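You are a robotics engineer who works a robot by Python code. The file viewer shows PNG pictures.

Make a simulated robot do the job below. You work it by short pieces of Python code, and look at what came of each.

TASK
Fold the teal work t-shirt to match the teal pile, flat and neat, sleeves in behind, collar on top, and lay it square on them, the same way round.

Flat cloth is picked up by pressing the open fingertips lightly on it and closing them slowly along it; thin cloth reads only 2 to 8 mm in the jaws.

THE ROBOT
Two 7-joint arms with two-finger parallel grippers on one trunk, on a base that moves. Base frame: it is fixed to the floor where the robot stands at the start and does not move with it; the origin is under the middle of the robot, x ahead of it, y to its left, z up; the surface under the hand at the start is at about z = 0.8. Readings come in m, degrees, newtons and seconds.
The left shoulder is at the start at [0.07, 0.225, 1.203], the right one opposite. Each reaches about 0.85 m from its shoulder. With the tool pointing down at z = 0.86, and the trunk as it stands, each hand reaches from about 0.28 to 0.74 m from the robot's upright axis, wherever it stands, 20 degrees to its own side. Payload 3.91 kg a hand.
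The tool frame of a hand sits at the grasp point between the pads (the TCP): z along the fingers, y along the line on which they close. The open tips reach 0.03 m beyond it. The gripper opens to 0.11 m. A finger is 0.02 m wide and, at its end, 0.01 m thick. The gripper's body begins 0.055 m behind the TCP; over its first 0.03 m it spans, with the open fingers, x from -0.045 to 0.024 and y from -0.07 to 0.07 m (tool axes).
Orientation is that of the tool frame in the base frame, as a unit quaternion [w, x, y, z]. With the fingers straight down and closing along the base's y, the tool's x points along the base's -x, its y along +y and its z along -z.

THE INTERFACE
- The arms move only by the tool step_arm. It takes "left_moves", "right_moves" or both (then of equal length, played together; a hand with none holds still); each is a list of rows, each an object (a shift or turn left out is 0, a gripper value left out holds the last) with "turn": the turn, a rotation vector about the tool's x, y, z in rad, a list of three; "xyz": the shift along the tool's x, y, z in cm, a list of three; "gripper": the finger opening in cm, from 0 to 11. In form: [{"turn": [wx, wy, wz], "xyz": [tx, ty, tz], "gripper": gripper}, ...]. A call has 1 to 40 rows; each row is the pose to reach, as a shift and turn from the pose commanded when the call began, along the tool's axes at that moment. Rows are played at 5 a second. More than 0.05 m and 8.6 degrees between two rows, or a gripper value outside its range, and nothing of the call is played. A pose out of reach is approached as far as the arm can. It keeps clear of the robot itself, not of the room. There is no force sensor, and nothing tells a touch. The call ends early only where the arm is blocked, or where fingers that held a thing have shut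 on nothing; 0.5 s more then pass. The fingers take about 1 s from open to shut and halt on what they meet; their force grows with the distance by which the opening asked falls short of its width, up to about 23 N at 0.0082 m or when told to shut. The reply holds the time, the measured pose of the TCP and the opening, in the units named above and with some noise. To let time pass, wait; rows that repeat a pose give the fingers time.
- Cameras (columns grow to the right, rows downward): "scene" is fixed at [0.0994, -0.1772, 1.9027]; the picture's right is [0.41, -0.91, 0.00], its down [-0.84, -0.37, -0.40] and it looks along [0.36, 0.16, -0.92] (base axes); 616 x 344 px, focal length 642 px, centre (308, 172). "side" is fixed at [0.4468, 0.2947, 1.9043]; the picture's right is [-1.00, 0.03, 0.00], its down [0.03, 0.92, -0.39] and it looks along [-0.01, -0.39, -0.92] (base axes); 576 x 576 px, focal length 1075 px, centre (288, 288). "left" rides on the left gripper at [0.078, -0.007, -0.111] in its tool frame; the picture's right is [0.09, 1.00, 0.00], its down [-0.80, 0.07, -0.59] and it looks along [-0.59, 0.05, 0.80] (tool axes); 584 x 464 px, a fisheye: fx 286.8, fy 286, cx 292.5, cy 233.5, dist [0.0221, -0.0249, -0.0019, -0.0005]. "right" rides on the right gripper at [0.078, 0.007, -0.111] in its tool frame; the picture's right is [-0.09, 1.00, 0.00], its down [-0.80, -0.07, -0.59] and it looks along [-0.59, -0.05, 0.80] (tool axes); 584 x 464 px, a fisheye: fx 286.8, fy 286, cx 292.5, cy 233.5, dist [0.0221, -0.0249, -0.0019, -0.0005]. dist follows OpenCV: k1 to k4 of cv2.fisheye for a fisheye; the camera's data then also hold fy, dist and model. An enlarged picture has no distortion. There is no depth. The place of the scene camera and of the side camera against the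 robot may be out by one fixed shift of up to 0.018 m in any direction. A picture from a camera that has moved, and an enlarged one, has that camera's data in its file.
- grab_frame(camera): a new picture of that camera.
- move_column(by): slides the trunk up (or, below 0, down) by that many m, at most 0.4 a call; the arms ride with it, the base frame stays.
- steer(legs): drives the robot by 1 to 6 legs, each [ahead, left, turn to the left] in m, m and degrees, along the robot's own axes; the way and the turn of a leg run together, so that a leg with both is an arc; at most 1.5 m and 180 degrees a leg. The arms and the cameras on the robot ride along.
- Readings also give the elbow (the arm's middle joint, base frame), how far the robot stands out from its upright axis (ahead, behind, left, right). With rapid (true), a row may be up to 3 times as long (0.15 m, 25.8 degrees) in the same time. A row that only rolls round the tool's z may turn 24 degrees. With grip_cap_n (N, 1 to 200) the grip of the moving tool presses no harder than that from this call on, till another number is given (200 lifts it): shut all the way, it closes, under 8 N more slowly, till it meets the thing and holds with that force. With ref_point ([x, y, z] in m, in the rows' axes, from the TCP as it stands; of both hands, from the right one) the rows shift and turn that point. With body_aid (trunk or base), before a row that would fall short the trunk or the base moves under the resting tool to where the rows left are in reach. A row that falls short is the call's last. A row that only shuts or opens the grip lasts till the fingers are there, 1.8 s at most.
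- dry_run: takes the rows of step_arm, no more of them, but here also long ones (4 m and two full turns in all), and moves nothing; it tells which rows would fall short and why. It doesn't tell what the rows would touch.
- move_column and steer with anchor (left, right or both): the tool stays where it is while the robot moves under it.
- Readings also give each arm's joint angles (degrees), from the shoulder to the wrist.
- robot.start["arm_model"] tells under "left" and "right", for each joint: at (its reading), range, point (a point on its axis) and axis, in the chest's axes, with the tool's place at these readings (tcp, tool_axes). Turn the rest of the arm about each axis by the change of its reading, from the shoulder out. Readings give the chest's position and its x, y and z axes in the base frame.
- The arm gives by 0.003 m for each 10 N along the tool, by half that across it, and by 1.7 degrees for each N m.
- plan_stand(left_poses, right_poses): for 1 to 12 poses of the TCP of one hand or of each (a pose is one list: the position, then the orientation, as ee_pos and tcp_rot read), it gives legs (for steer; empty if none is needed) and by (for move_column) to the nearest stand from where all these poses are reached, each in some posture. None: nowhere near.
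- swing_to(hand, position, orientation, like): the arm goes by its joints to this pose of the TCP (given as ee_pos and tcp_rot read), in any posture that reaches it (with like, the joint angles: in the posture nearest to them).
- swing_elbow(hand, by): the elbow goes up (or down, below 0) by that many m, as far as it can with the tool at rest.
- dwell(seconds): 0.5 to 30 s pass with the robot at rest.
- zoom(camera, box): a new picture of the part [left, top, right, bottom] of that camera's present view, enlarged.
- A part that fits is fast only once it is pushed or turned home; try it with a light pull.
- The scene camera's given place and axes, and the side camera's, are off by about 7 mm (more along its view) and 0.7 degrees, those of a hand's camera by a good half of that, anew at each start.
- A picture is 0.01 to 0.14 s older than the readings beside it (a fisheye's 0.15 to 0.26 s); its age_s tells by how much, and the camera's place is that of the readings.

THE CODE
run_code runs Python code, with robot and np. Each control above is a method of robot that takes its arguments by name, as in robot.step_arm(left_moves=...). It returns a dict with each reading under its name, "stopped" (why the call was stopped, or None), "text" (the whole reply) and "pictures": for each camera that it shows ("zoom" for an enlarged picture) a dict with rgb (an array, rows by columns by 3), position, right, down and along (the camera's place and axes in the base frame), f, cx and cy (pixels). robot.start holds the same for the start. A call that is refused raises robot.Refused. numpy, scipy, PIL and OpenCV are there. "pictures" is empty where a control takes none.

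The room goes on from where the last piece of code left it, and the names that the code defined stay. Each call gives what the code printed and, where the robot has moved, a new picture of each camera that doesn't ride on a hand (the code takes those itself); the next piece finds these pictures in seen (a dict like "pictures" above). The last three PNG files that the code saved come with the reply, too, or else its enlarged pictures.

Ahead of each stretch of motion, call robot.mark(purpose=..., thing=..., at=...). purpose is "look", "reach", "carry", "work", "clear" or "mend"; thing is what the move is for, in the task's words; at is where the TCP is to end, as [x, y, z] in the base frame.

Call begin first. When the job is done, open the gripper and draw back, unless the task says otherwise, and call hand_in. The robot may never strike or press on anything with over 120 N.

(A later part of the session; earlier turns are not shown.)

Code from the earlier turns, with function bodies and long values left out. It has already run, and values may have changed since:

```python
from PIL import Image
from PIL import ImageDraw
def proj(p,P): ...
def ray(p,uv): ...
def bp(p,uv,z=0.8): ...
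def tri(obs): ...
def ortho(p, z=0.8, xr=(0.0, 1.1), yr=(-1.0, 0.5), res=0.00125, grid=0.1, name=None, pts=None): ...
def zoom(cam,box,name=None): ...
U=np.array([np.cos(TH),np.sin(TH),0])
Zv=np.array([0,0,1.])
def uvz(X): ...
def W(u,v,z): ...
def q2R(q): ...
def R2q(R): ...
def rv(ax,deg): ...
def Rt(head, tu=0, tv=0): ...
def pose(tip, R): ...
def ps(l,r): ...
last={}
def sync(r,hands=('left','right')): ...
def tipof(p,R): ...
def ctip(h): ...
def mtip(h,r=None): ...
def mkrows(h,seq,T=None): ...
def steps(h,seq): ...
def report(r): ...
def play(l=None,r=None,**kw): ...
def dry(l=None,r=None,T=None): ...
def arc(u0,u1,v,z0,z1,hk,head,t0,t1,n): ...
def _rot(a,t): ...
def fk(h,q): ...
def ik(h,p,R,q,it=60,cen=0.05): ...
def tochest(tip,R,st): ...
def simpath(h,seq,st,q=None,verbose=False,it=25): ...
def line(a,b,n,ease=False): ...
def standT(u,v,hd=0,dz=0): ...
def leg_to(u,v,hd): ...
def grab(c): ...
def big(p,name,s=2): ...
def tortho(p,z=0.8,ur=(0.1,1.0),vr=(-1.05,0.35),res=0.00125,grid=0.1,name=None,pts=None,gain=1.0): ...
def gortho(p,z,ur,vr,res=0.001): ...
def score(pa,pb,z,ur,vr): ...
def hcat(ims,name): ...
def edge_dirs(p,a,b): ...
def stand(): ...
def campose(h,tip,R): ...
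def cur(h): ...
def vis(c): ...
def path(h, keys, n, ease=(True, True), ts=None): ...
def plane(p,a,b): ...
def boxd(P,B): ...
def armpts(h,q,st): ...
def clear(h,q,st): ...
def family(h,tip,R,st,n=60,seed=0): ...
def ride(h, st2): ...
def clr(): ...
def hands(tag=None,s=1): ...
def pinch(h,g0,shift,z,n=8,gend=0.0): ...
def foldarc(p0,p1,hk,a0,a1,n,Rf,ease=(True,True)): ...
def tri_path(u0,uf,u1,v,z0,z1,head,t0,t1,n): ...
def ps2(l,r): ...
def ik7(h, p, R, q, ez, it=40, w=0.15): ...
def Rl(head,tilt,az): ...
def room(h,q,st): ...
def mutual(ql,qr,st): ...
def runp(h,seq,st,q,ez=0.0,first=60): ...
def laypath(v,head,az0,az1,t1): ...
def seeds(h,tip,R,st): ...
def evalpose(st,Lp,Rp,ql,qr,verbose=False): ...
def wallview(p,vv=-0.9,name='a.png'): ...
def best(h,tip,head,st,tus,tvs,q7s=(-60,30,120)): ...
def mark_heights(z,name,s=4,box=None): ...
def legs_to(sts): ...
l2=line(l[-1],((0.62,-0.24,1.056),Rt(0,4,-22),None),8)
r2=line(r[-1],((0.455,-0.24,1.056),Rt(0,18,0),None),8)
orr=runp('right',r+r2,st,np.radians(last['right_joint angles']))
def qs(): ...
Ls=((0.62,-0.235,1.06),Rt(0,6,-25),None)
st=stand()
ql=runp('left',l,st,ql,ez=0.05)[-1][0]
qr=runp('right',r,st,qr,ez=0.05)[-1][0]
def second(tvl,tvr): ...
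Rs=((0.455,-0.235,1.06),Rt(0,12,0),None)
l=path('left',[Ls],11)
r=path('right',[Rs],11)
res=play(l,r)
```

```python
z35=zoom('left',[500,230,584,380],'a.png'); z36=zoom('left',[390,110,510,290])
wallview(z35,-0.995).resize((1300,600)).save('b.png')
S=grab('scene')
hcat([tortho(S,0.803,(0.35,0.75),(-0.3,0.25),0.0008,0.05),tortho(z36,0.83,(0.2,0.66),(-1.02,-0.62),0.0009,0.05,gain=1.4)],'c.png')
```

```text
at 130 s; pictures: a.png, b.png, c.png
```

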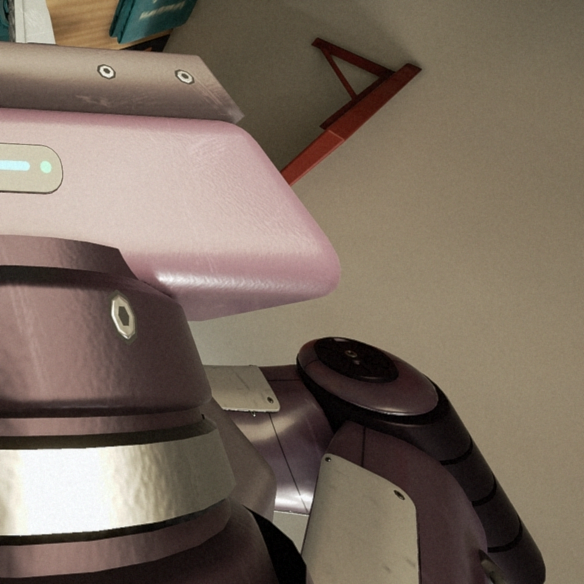

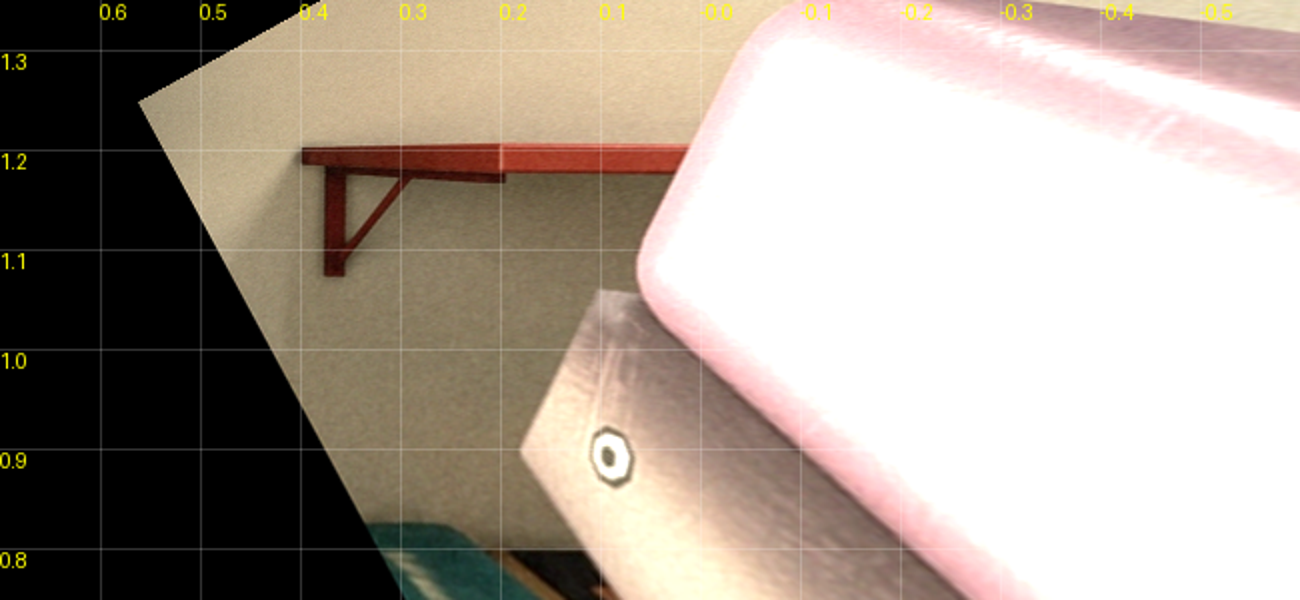

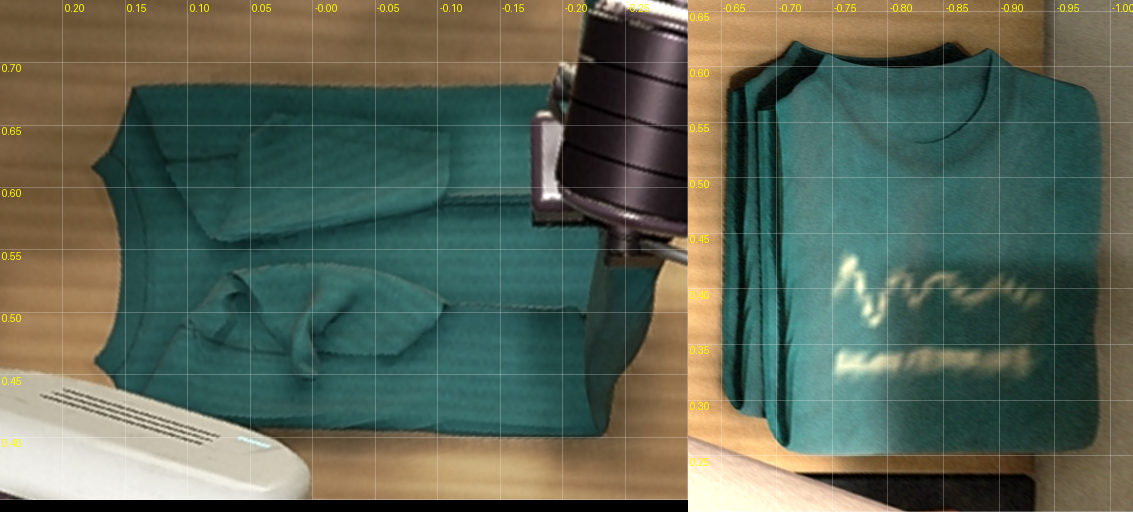

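```python
ts=[0,0.11,0.25,0.62,1]
l=path('left',[((0.621,-0.19,1.088),Rt(0,6,-24),None),((0.622,-0.135,1.049),Rt(0,5,-22),None),((0.622,-0.025,0.939),Rt(0,4,-14),None),((0.622,0.083,0.831),Rt(0,3,-6),None)],24,ts=ts)
r=path('right',[((0.456,-0.19,1.088),Rt(0,12,0),None),((0.457,-0.135,1.049),Rt(0,12,0),None),((0.457,-0.025,0.939),Rt(0,12,3),None),((0.457,0.083,0.831),Rt(0,12,7),None)],24,ts=ts)
d=dry(l,r); print(steps('left',l),steps('right',r),d)
if d.startswith('every'):
    res=play(l,r); clr()
    L37,R37=hands(s=1.3)
    S=grab('scene'); D_=grab('side')
    hcat([tortho(S,0.81,(0.35,0.75),(-0.3,0.25),0.0008,0.05),tortho(D_,0.81,(0.35,0.75),(-0.3,0.1),0.0008,0.05,gain=1.3)],'c.png')
```

```text
(np.float64(0.023700125735677643), np.float64(0.9859054895484236)) (np.float64(0.024026038418871826), np.float64(0.4754339315898419)) every row is in reach
t 135.4 stopped None base [0.0939, -0.0123, 4.2] chest z 1.2149
  left tip [0.6221 0.0848 0.8308] err mm [ 0.1  1.8 -0.2] grip 0.0066 q [103.9, 33.1, -127.7, 94.2, -52.5, 8.9, -23.6] elbow [0.4495 0.3148 1.266 ]
  right tip [0.4571 0.0846 0.8307] err mm [ 0.1  1.6 -0.3] grip 0.0066 q [100.0, -13.5, -115.9, 97.1, -57.2, -7.3, 14.4] elbow [ 0.4286 -0.1991  1.256 ]
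  shelf clearance right 0.302 stand [ 0.09  -0.028 -5.5    1.215]
at 137 s; pictures: scene, side, h.png, c.png
```

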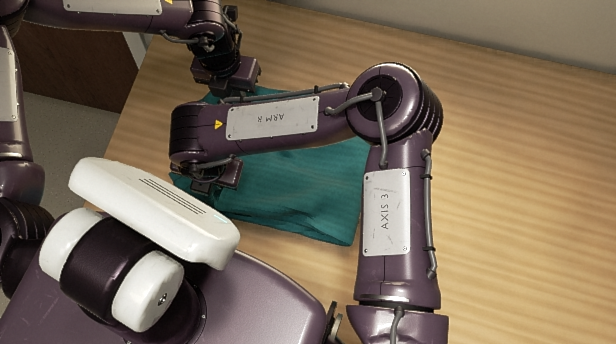

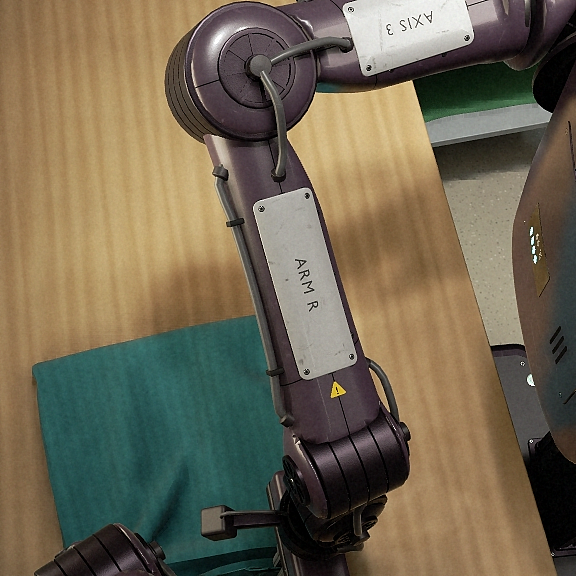

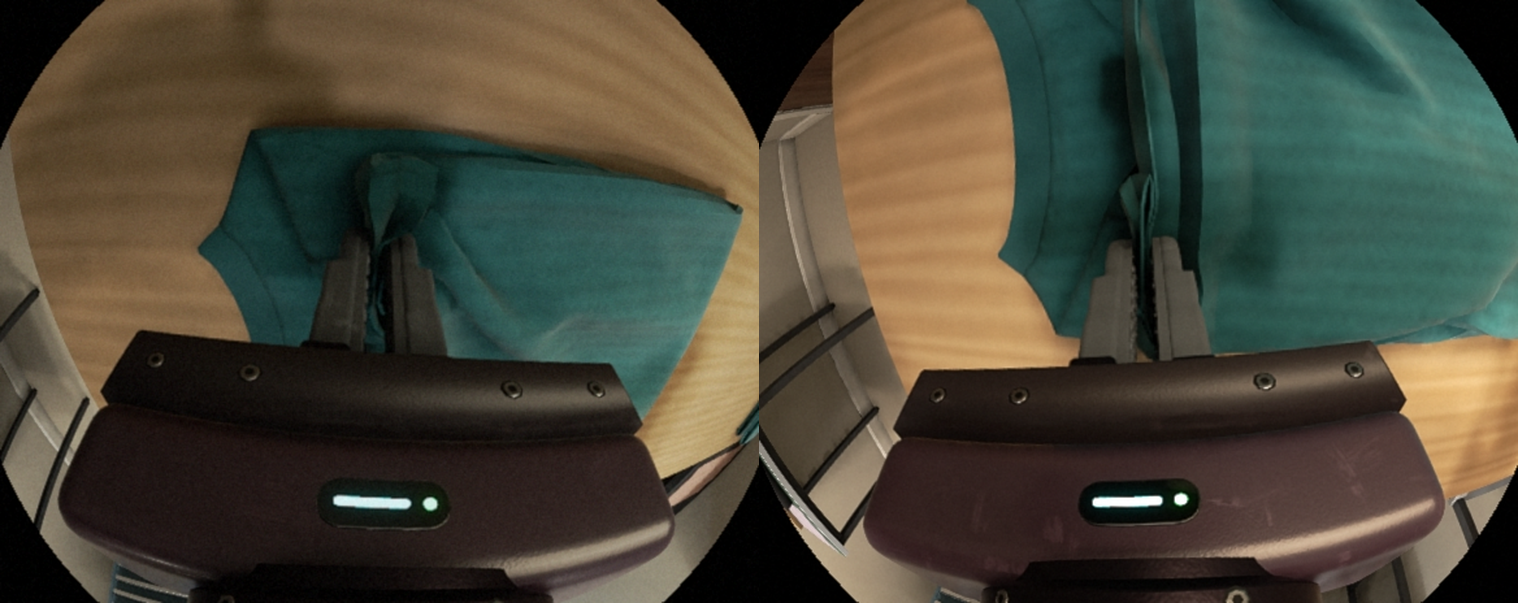

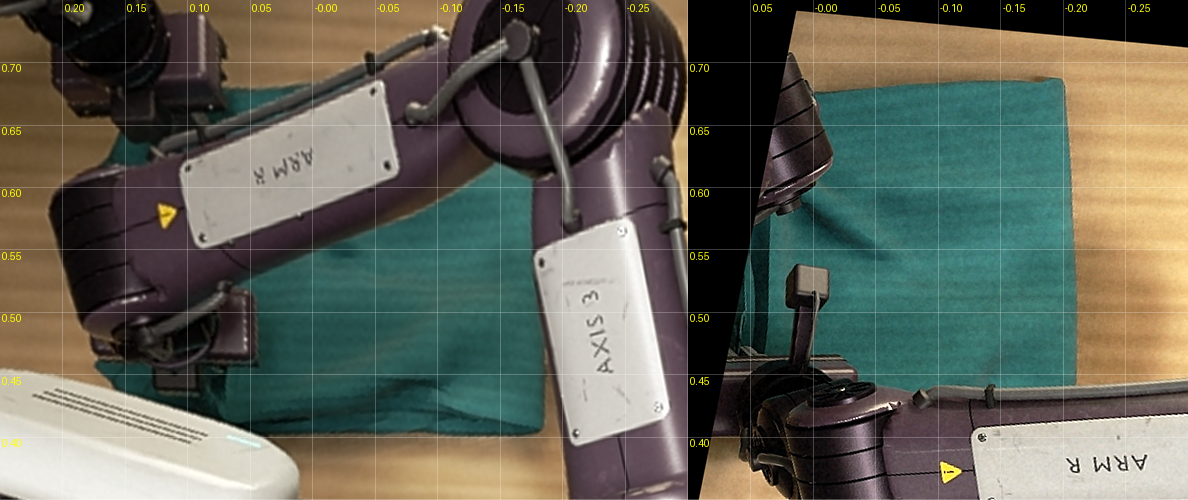

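```python
prof=[(0.088,0.828,0,None),(0.094,0.823,3,None),(0.099,0.819,6,None),(0.103,0.818,8,1.6),(0.110,0.818,9,2.8),(0.120,0.818,10,3.5),(0.132,0.818,11,3.5),(0.144,0.8175,12,3.5),(0.156,0.817,13,3.5),(0.166,0.818,14,3.5),(0.172,0.826,15,3.5),(0.170,0.845,15,4.0),(0.158,0.868,13,4.5),(0.14,0.888,11,5.0),(0.128,0.897,10,5.0)]
l=[((0.622,v,z),Rt(0,3,t-3),g) for v,z,t,g in prof]; r=[((0.457,v,z),Rt(0,12,7+t*0.7),g) for v,z,t,g in prof]
d=dry(l,r); print(steps('left',l),steps('right',r),d)
if d.startswith('every'):
    robot.mark(purpose='clear',thing='teal work t-shirt: set the hem down, let go and brush it flat',at=[float(a) for a in W(0.622,0.125,0.927)])
    res=play(l,r); clr()
    L38,R38=hands(s=1.3)
    hcat([tortho(L38,0.81,(0.35,0.75),(-0.25,0.25),0.0008,0.05,gain=1.3),tortho(R38,0.81,(0.35,0.75),(-0.25,0.25),0.0008,0.05,gain=1.3)],'c.png')
```

```text
(np.float64(0.026352019011149894), np.float64(2.9996573641246376)) (np.float64(0.026589583027882658), np.float64(2.0961678099641468)) every row is in reach
t 140.6 stopped None base [0.0938, -0.0122, 4.2] chest z 1.2134
  left tip [0.622  0.1291 0.8969] err mm [ 0.   1.1 -0.1] grip 0.0495 q [108.5, 33.0, -120.6, 95.0, -73.6, 8.0, -24.8] elbow [0.4442 0.3136 1.287 ]
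  right tip [0.4575 0.1295 0.8963] err mm [ 0.5  1.5 -0.7] grip 0.0498 q [97.4, -9.8, -102.1, 97.4, -64.4, -9.3, 11.2] elbow [ 0.4318 -0.2158  1.247 ]
  shelf clearance right 0.302 stand [ 0.09  -0.028 -5.5    1.213]
at 141 s; pictures: scene, side, h.png, c.png
```

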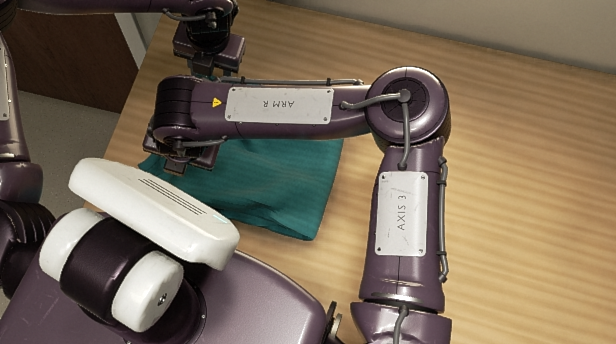

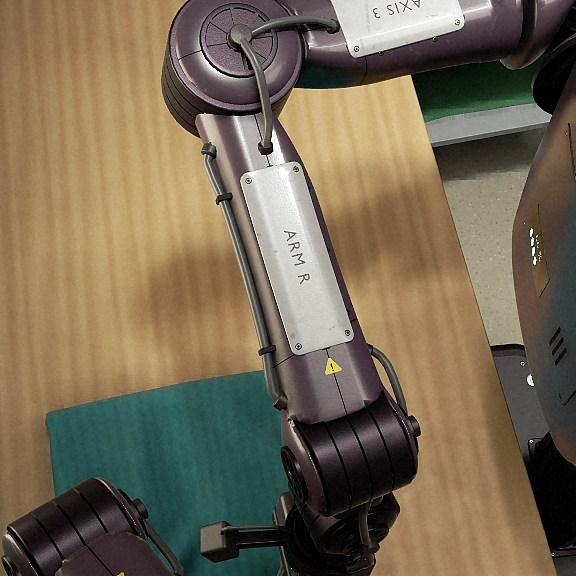

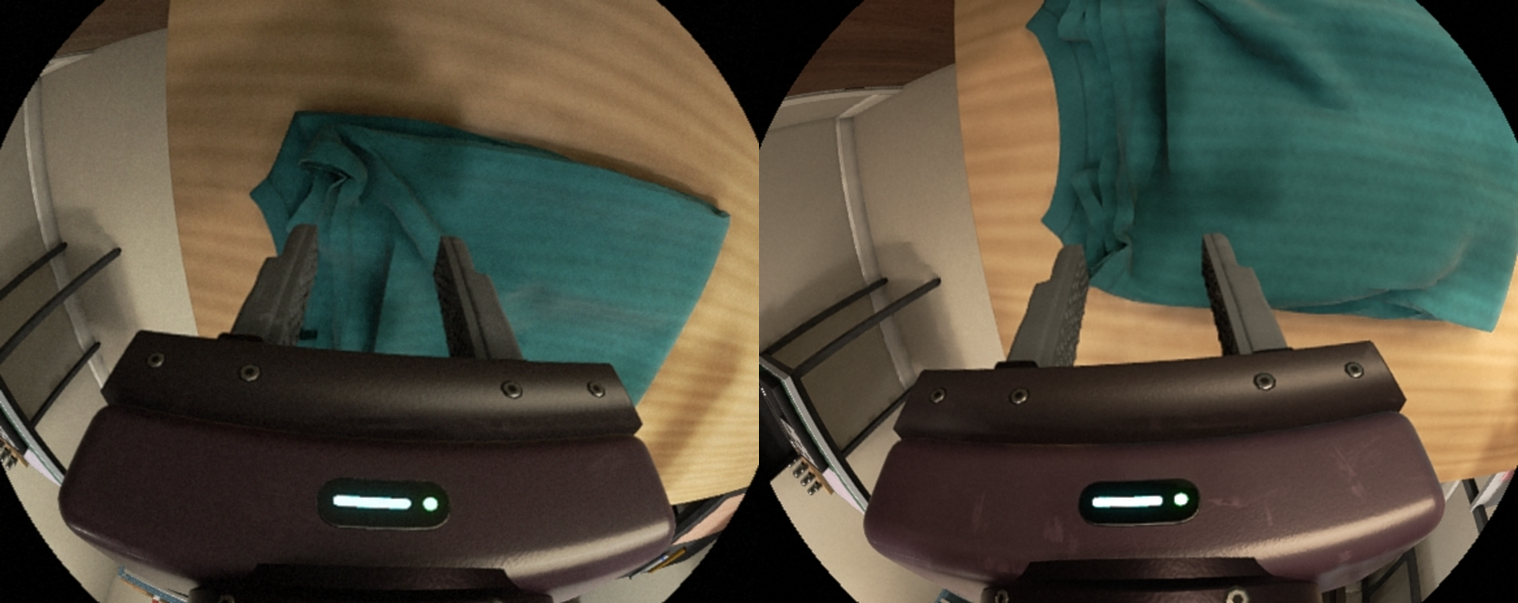

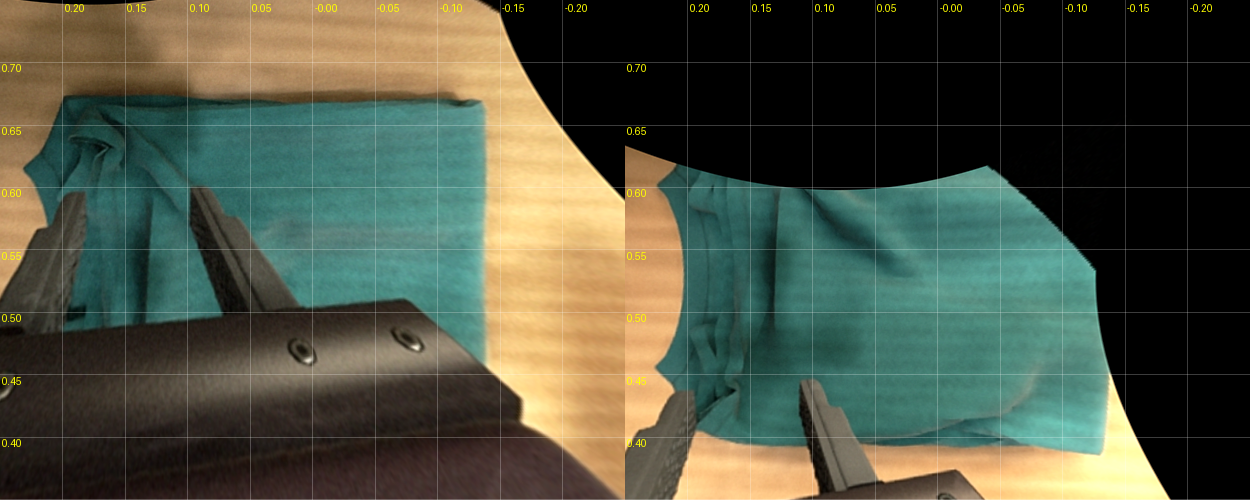

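```python
za_=zoom('left',[170,60,380,280]); zb_=zoom('right',[180,0,400,280])
hcat([Image.fromarray(np.clip(z['rgb']*1.7,0,255).astype(np.uint8)) for z in (za_,zb_)],'a.png')
zc_=zoom('right',[200,120,330,260]); zd_=zoom('left',[200,80,310,190])
hcat([Image.fromarray(np.clip(z['rgb']*1.7,0,255).astype(np.uint8)) for z in (zd_,zc_)],'b.png')
```

```text
at 141 s; pictures: a.png, b.png
```

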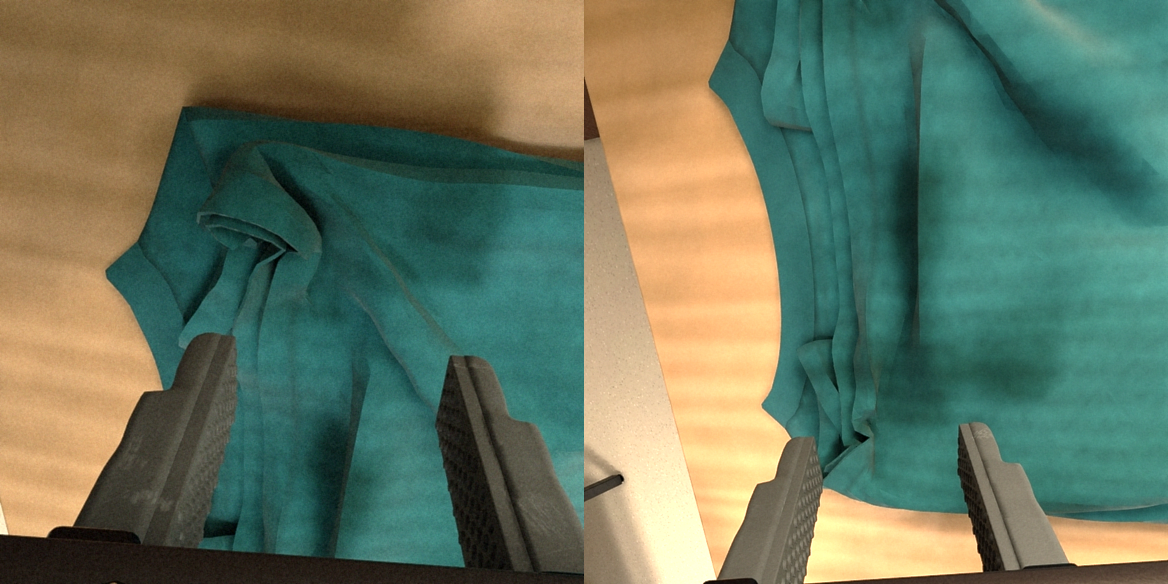

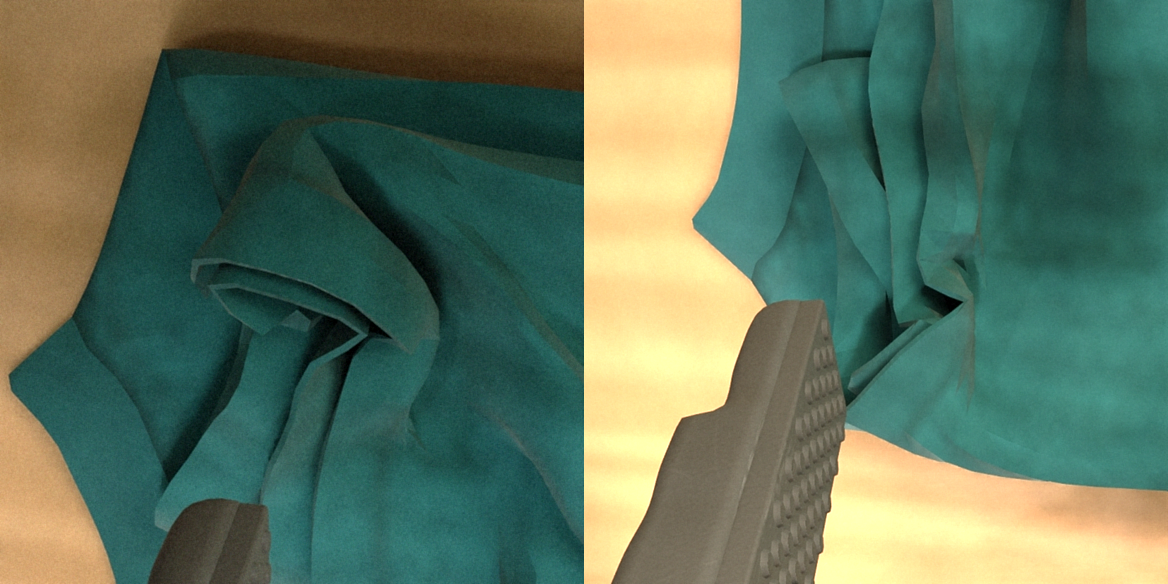

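```python
robot.mark(purpose='reach',thing='teal work t-shirt: steady the folded packet with the right hand',at=[float(a) for a in W(0.55,-0.04,0.84)])
r=path('right',[((0.47,0.03,0.90),Rt(335,8,5),8.0),((0.545,-0.04,0.86),Rt(270,3,0),10.5)],15,ts=[0,0.35,1])
d=dry(None,r+[((0.545,-0.04,0.805),Rt(270),None)]); print(steps('right',r),d)
if d.startswith('every'):
    res=play(None,r); clr()
    R39=grab('right'); big(R39,'a.png')
    zs_=zoom('scene',[120,40,330,240],'b.png')
```

```text
(np.float64(0.023323604788164993), np.float64(7.658398358141048)) every row is in reach
t 144.3 stopped None base [0.0939, -0.0122, 4.2] chest z 1.2144
  left tip [0.6224 0.1298 0.8969] err mm [ 0.4  1.8 -0.1] grip 0.0495 q [108.5, 33.2, -120.7, 95.1, -73.4, 7.8, -24.9] elbow [0.4444 0.3146 1.287 ]
  right tip [ 0.5451 -0.0389  0.8593] err mm [ 0.1  1.1 -0.7] grip 0.1047 q [96.3, 5.2, -108.7, 88.6, -71.5, 3.6, 77.8] elbow [ 0.4333 -0.2962  1.241 ]
  shelf clearance right 0.269 stand [ 0.091 -0.028 -5.5    1.214]
at 144 s; pictures: scene, side, a.png, b.png
```

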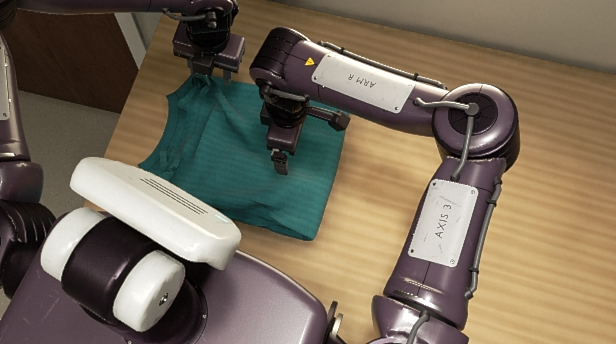

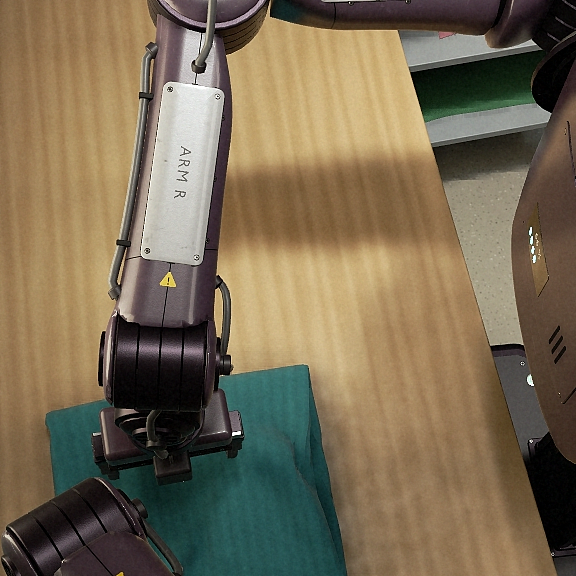

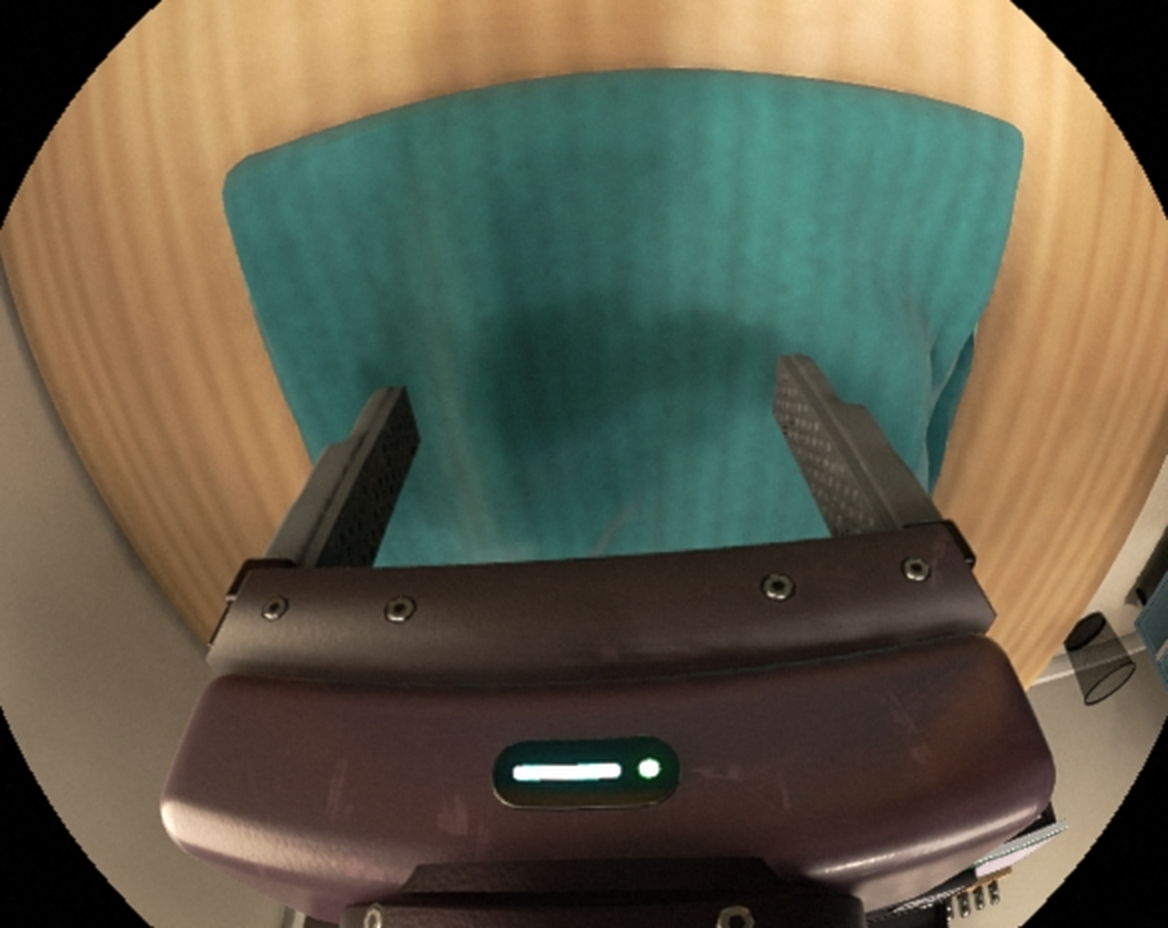

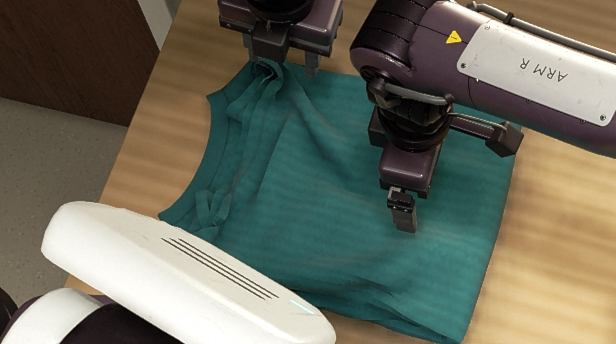

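```python
zs2=zoom('scene',[175,70,255,125]); zs3=zoom('scene',[165,130,245,185])
I=Image.new('RGB',(616,688)); I.paste(Image.fromarray(np.clip(zs2['rgb']*1.6,0,255).astype(np.uint8)),(0,0)); I.paste(Image.fromarray(np.clip(zs3['rgb']*1.6,0,255).astype(np.uint8)),(0,344))
sp=dict(zs2); sp['position']=zs2['position']-0.005*U
D=ImageDraw.Draw(I)
for q in [(195,268),(370,335)]:
    for zz in (0.81,0.82,0.83,0.84,0.85):
        X=bp(zd_,q,zz); c=proj(sp,X); D.ellipse([c[0]-2,c[1]-2,c[0]+2,c[1]+2],outline=(255,0,0) if zz==0.81 else (255,255,0)); print(q,uvz(X))
I.resize((924,1032),Image.LANCZOS).save('a.png')
```

```text
(195, 268) [0.6395 0.1943 0.81  ]
(195, 268) [0.6418 0.1911 0.82  ]
(195, 268) [0.6441 0.188  0.83  ]
(195, 268) [0.6464 0.1848 0.84  ]
(195, 268) [0.6487 0.1816 0.85  ]
(370, 335) [0.6317 0.1622 0.81  ]
(370, 335) [0.6343 0.1604 0.82  ]
(370, 335) [0.637  0.1586 0.83  ]
(370, 335) [0.6396 0.1569 0.84  ]
(370, 335) [0.6422 0.1551 0.85  ]
at 144 s; pictures: a.png
```

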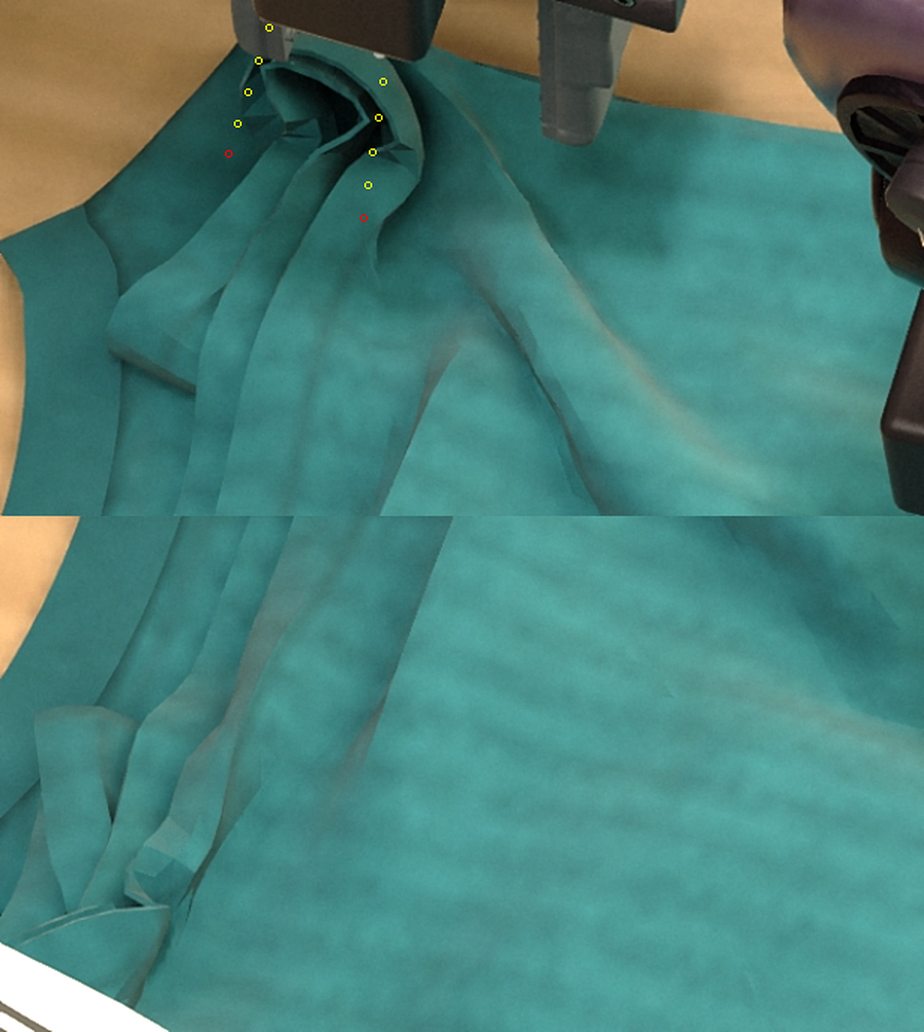

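```python
robot.mark(purpose='work',thing='teal work t-shirt: hold the packet and smooth the far hem corner flat',at=[float(a) for a in W(0.68,0.195,0.845)])
r=path('right',[((0.548,0.02,0.835),Rt(270,2),None),((0.548,0.03,0.8065),Rt(270),None)],9,ts=[0,0.6,1])
l=path('left',[((0.606,0.168,0.85),Rt(0,0,2),1.8),((0.606,0.172,0.813),Rt(0,-5,0),1.8)],9,ts=[0,0.55,1])
l2=[((0.606+0.074*s,0.172+0.02*s,0.813-0.003*s),Rt(0,-5+5*s,0),None) for s in (0.05,0.16,0.3,0.44,0.58,0.72,0.86,0.97)]+[((0.686,0.193,0.818),Rt(0,1),None),((0.686,0.19,0.84),Rt(0,3),None),((0.68,0.185,0.86),Rt(0,5),None)]
r2=[(r[-1][0],r[-1][1],None)]*len(l2)
d=dry(l+l2,r+r2); print(steps('left',l+l2),steps('right',r),d)
if d.startswith('every'):
    res=play(l+l2,r+r2); clr()
    L40=grab('left'); z40=zoom('left',[150,60,430,290]); zs2=zoom('scene',[150,55,300,200])
    hcat([Image.fromarray(np.clip(z['rgb']*1.6,0,255).astype(np.uint8)) for z in (z40,zs2)],'a.png')
```

```text
(np.float64(0.022192082814265775), np.float64(2.0000000000000004)) (np.float64(0.01732218982834733), np.float64(0.7042253521126761)) every row is in reach
t 148.8 stopped None base [0.0939, -0.0122, 4.2] chest z 1.2153
  left tip [0.6798 0.1868 0.8603] err mm [-0.2  1.8  0.3] grip 0.0183 q [101.9, 40.6, -120.9, 82.8, -64.5, 8.0, -41.8] elbow [0.4328 0.348  1.255 ]
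  right tip [0.5488 0.031  0.8101] err mm [0.8 1.  3.6] grip 0.1047 q [89.9, -10.5, -112.9, 68.9, -68.5, 7.5, 75.2] elbow [ 0.4341 -0.2142  1.207 ]
  shelf clearance right 0.302 stand [ 0.091 -0.028 -5.5    1.215]
at 150 s; pictures: scene, side, a.png
```

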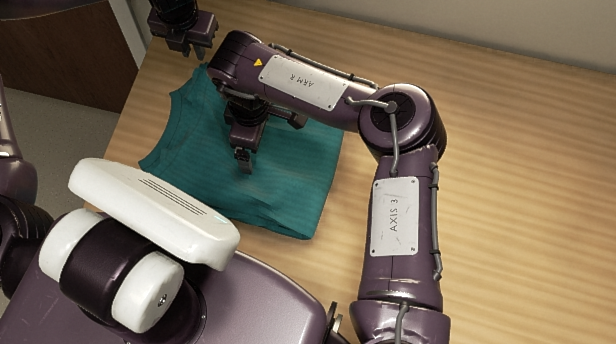

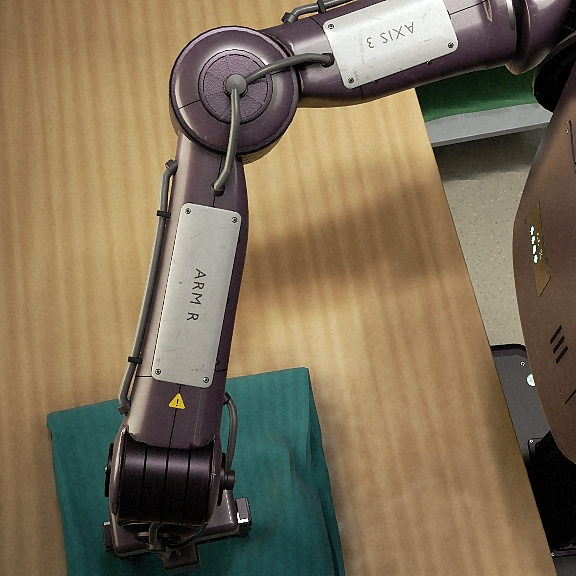

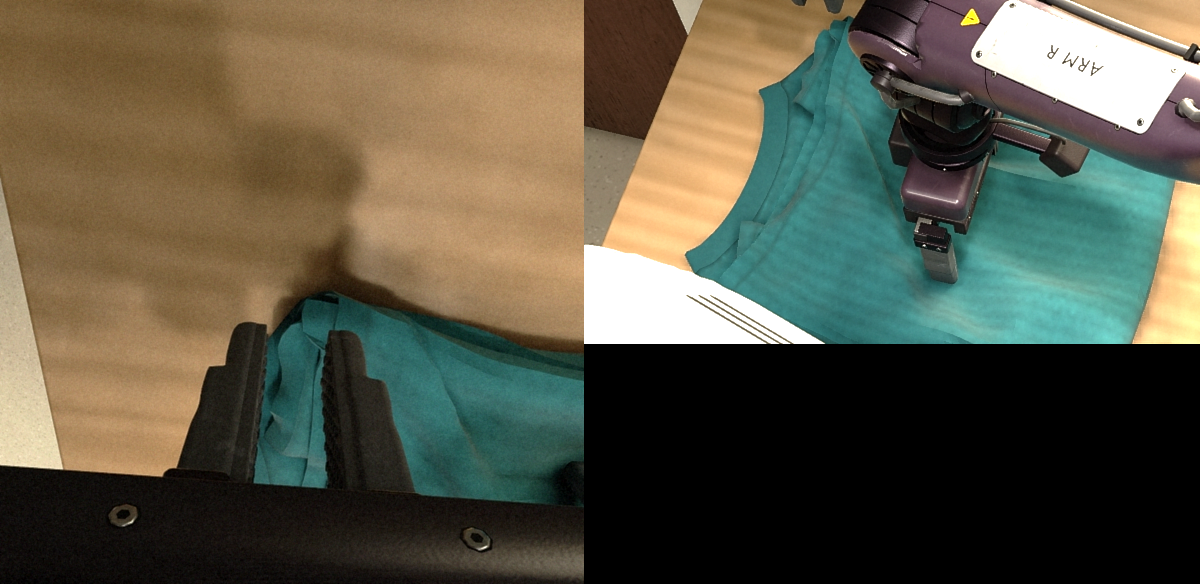

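```python
zs2=zoom('scene',[165,55,245,115]); zs3=zoom('scene',[135,115,225,185])
I=Image.new('RGB',(616,688)); I.paste(Image.fromarray(np.clip(zs2['rgb']*1.5,0,255).astype(np.uint8)),(0,0)); I.paste(Image.fromarray(np.clip(zs3['rgb']*1.5,0,255).astype(np.uint8)),(0,344)); I.resize((924,1032),Image.LANCZOS).save('a.png')
S=grab('scene'); zs4=zoom('scene',[120,40,360,260])
hcat([tortho(zs4,0.81,(0.35,0.75),(-0.2,0.28),0.0008,0.05,gain=1.4),tortho(L40,0.81,(0.35,0.75),(-0.2,0.28),0.0008,0.05,gain=1.4)],'c.png')
```

```text
at 150 s; pictures: a.png, c.png
```

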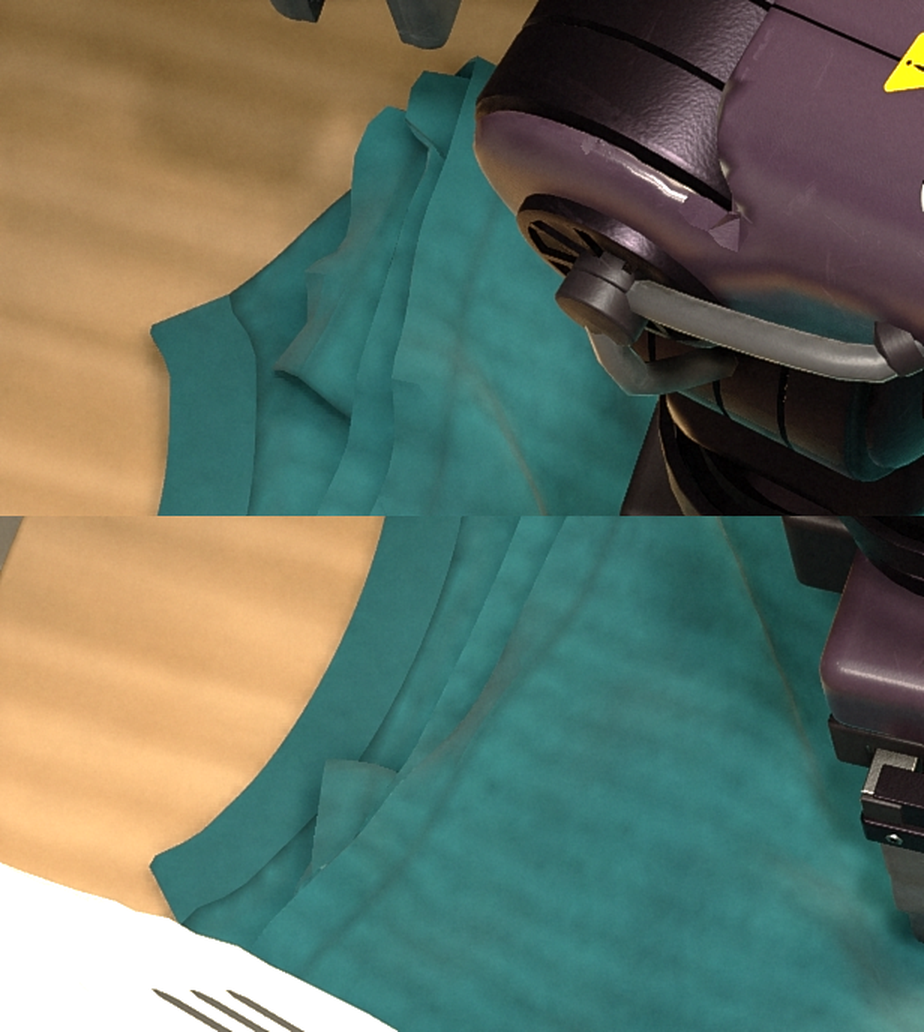

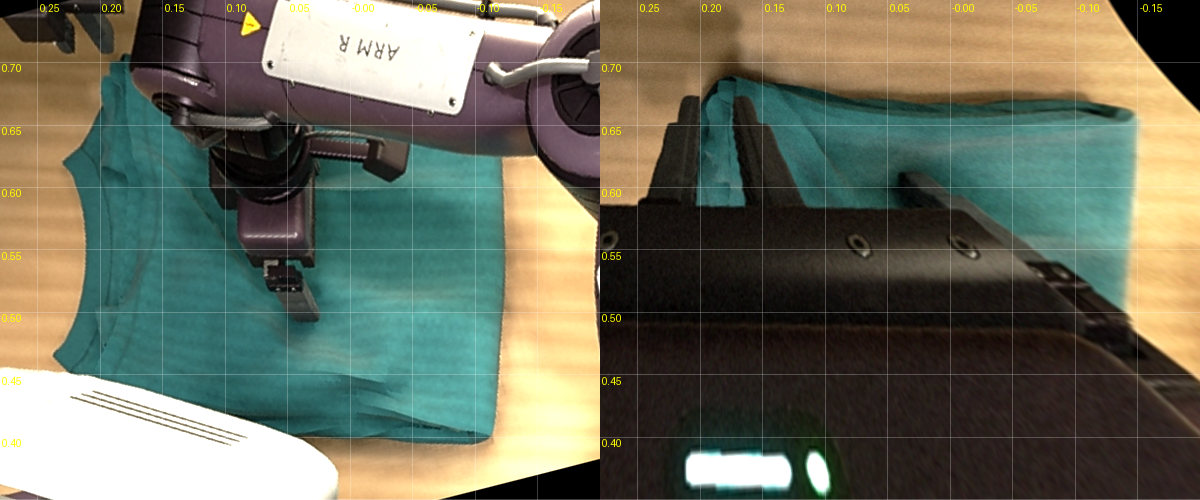

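```python
zc1=zoom('right',[480,250,584,464],'a.png'); print(zc1['f'],zc1['cx'],zc1['cy'],uvz(zc1['position']))
zc2=zoom('left',[440,280,584,464],'b.png'); print(zc2['f'],zc2['cx'],zc2['cy'],uvz(zc2['position']))
st=stand(); Rz=rv(Zv,st[2])
for z,nm in ((zc1,'a.png'),(zc2,'b.png')):
    I=Image.fromarray(np.clip(z['rgb']*1.5,0,255).astype(np.uint8)); D=ImageDraw.Draw(I)
    for dz in (-0.1,-0.15,-0.2,-0.25):
        for x,y in ((0.12,0.13),(0.12,-0.13),(0.15,0)):
            p=Rz@np.array([x,y,dz])+[st[0],st[1],st[3]]; c=proj(z,W(*p)); D.ellipse([c[0]-2,c[1]-2,c[0]+2,c[1]+2],outline=(255,255,0)); 
            if y==0: D.text((c[0]+3,c[1]),str(dz),fill=(255,255,0))
    I.save(nm)
```

```text
281.1 -19.2 -19.2 [ 0.5416 -0.0481  0.9513]
297.2 -53.6 -53.6 [0.7453 0.1953 1.0079]
at 150 s; pictures: a.png, b.png
```

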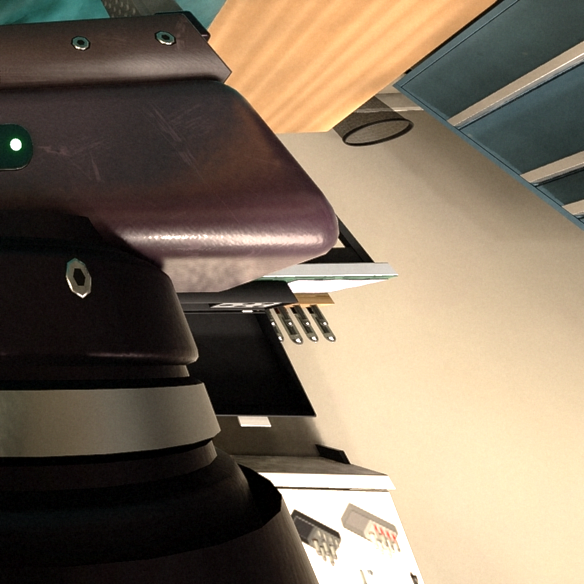

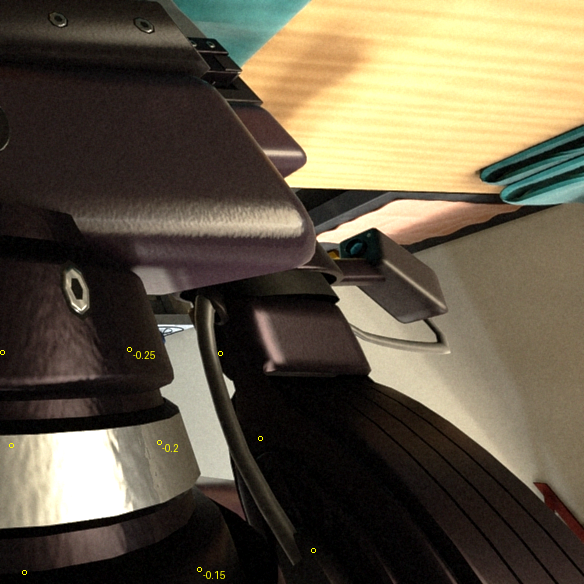

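```python
import time
sc=grab('scene'); sd=grab('side')
hcat([Image.fromarray(sc['rgb']).resize((1031,576),Image.LANCZOS),Image.fromarray(sd['rgb'])],'a.png')
tortho(sd,0.81,(0.25,0.8),(-0.3,0.35),0.0007,0.05,'b.png')
hands()
```

```text
at 150 s; pictures: a.png, b.png, h.png
```

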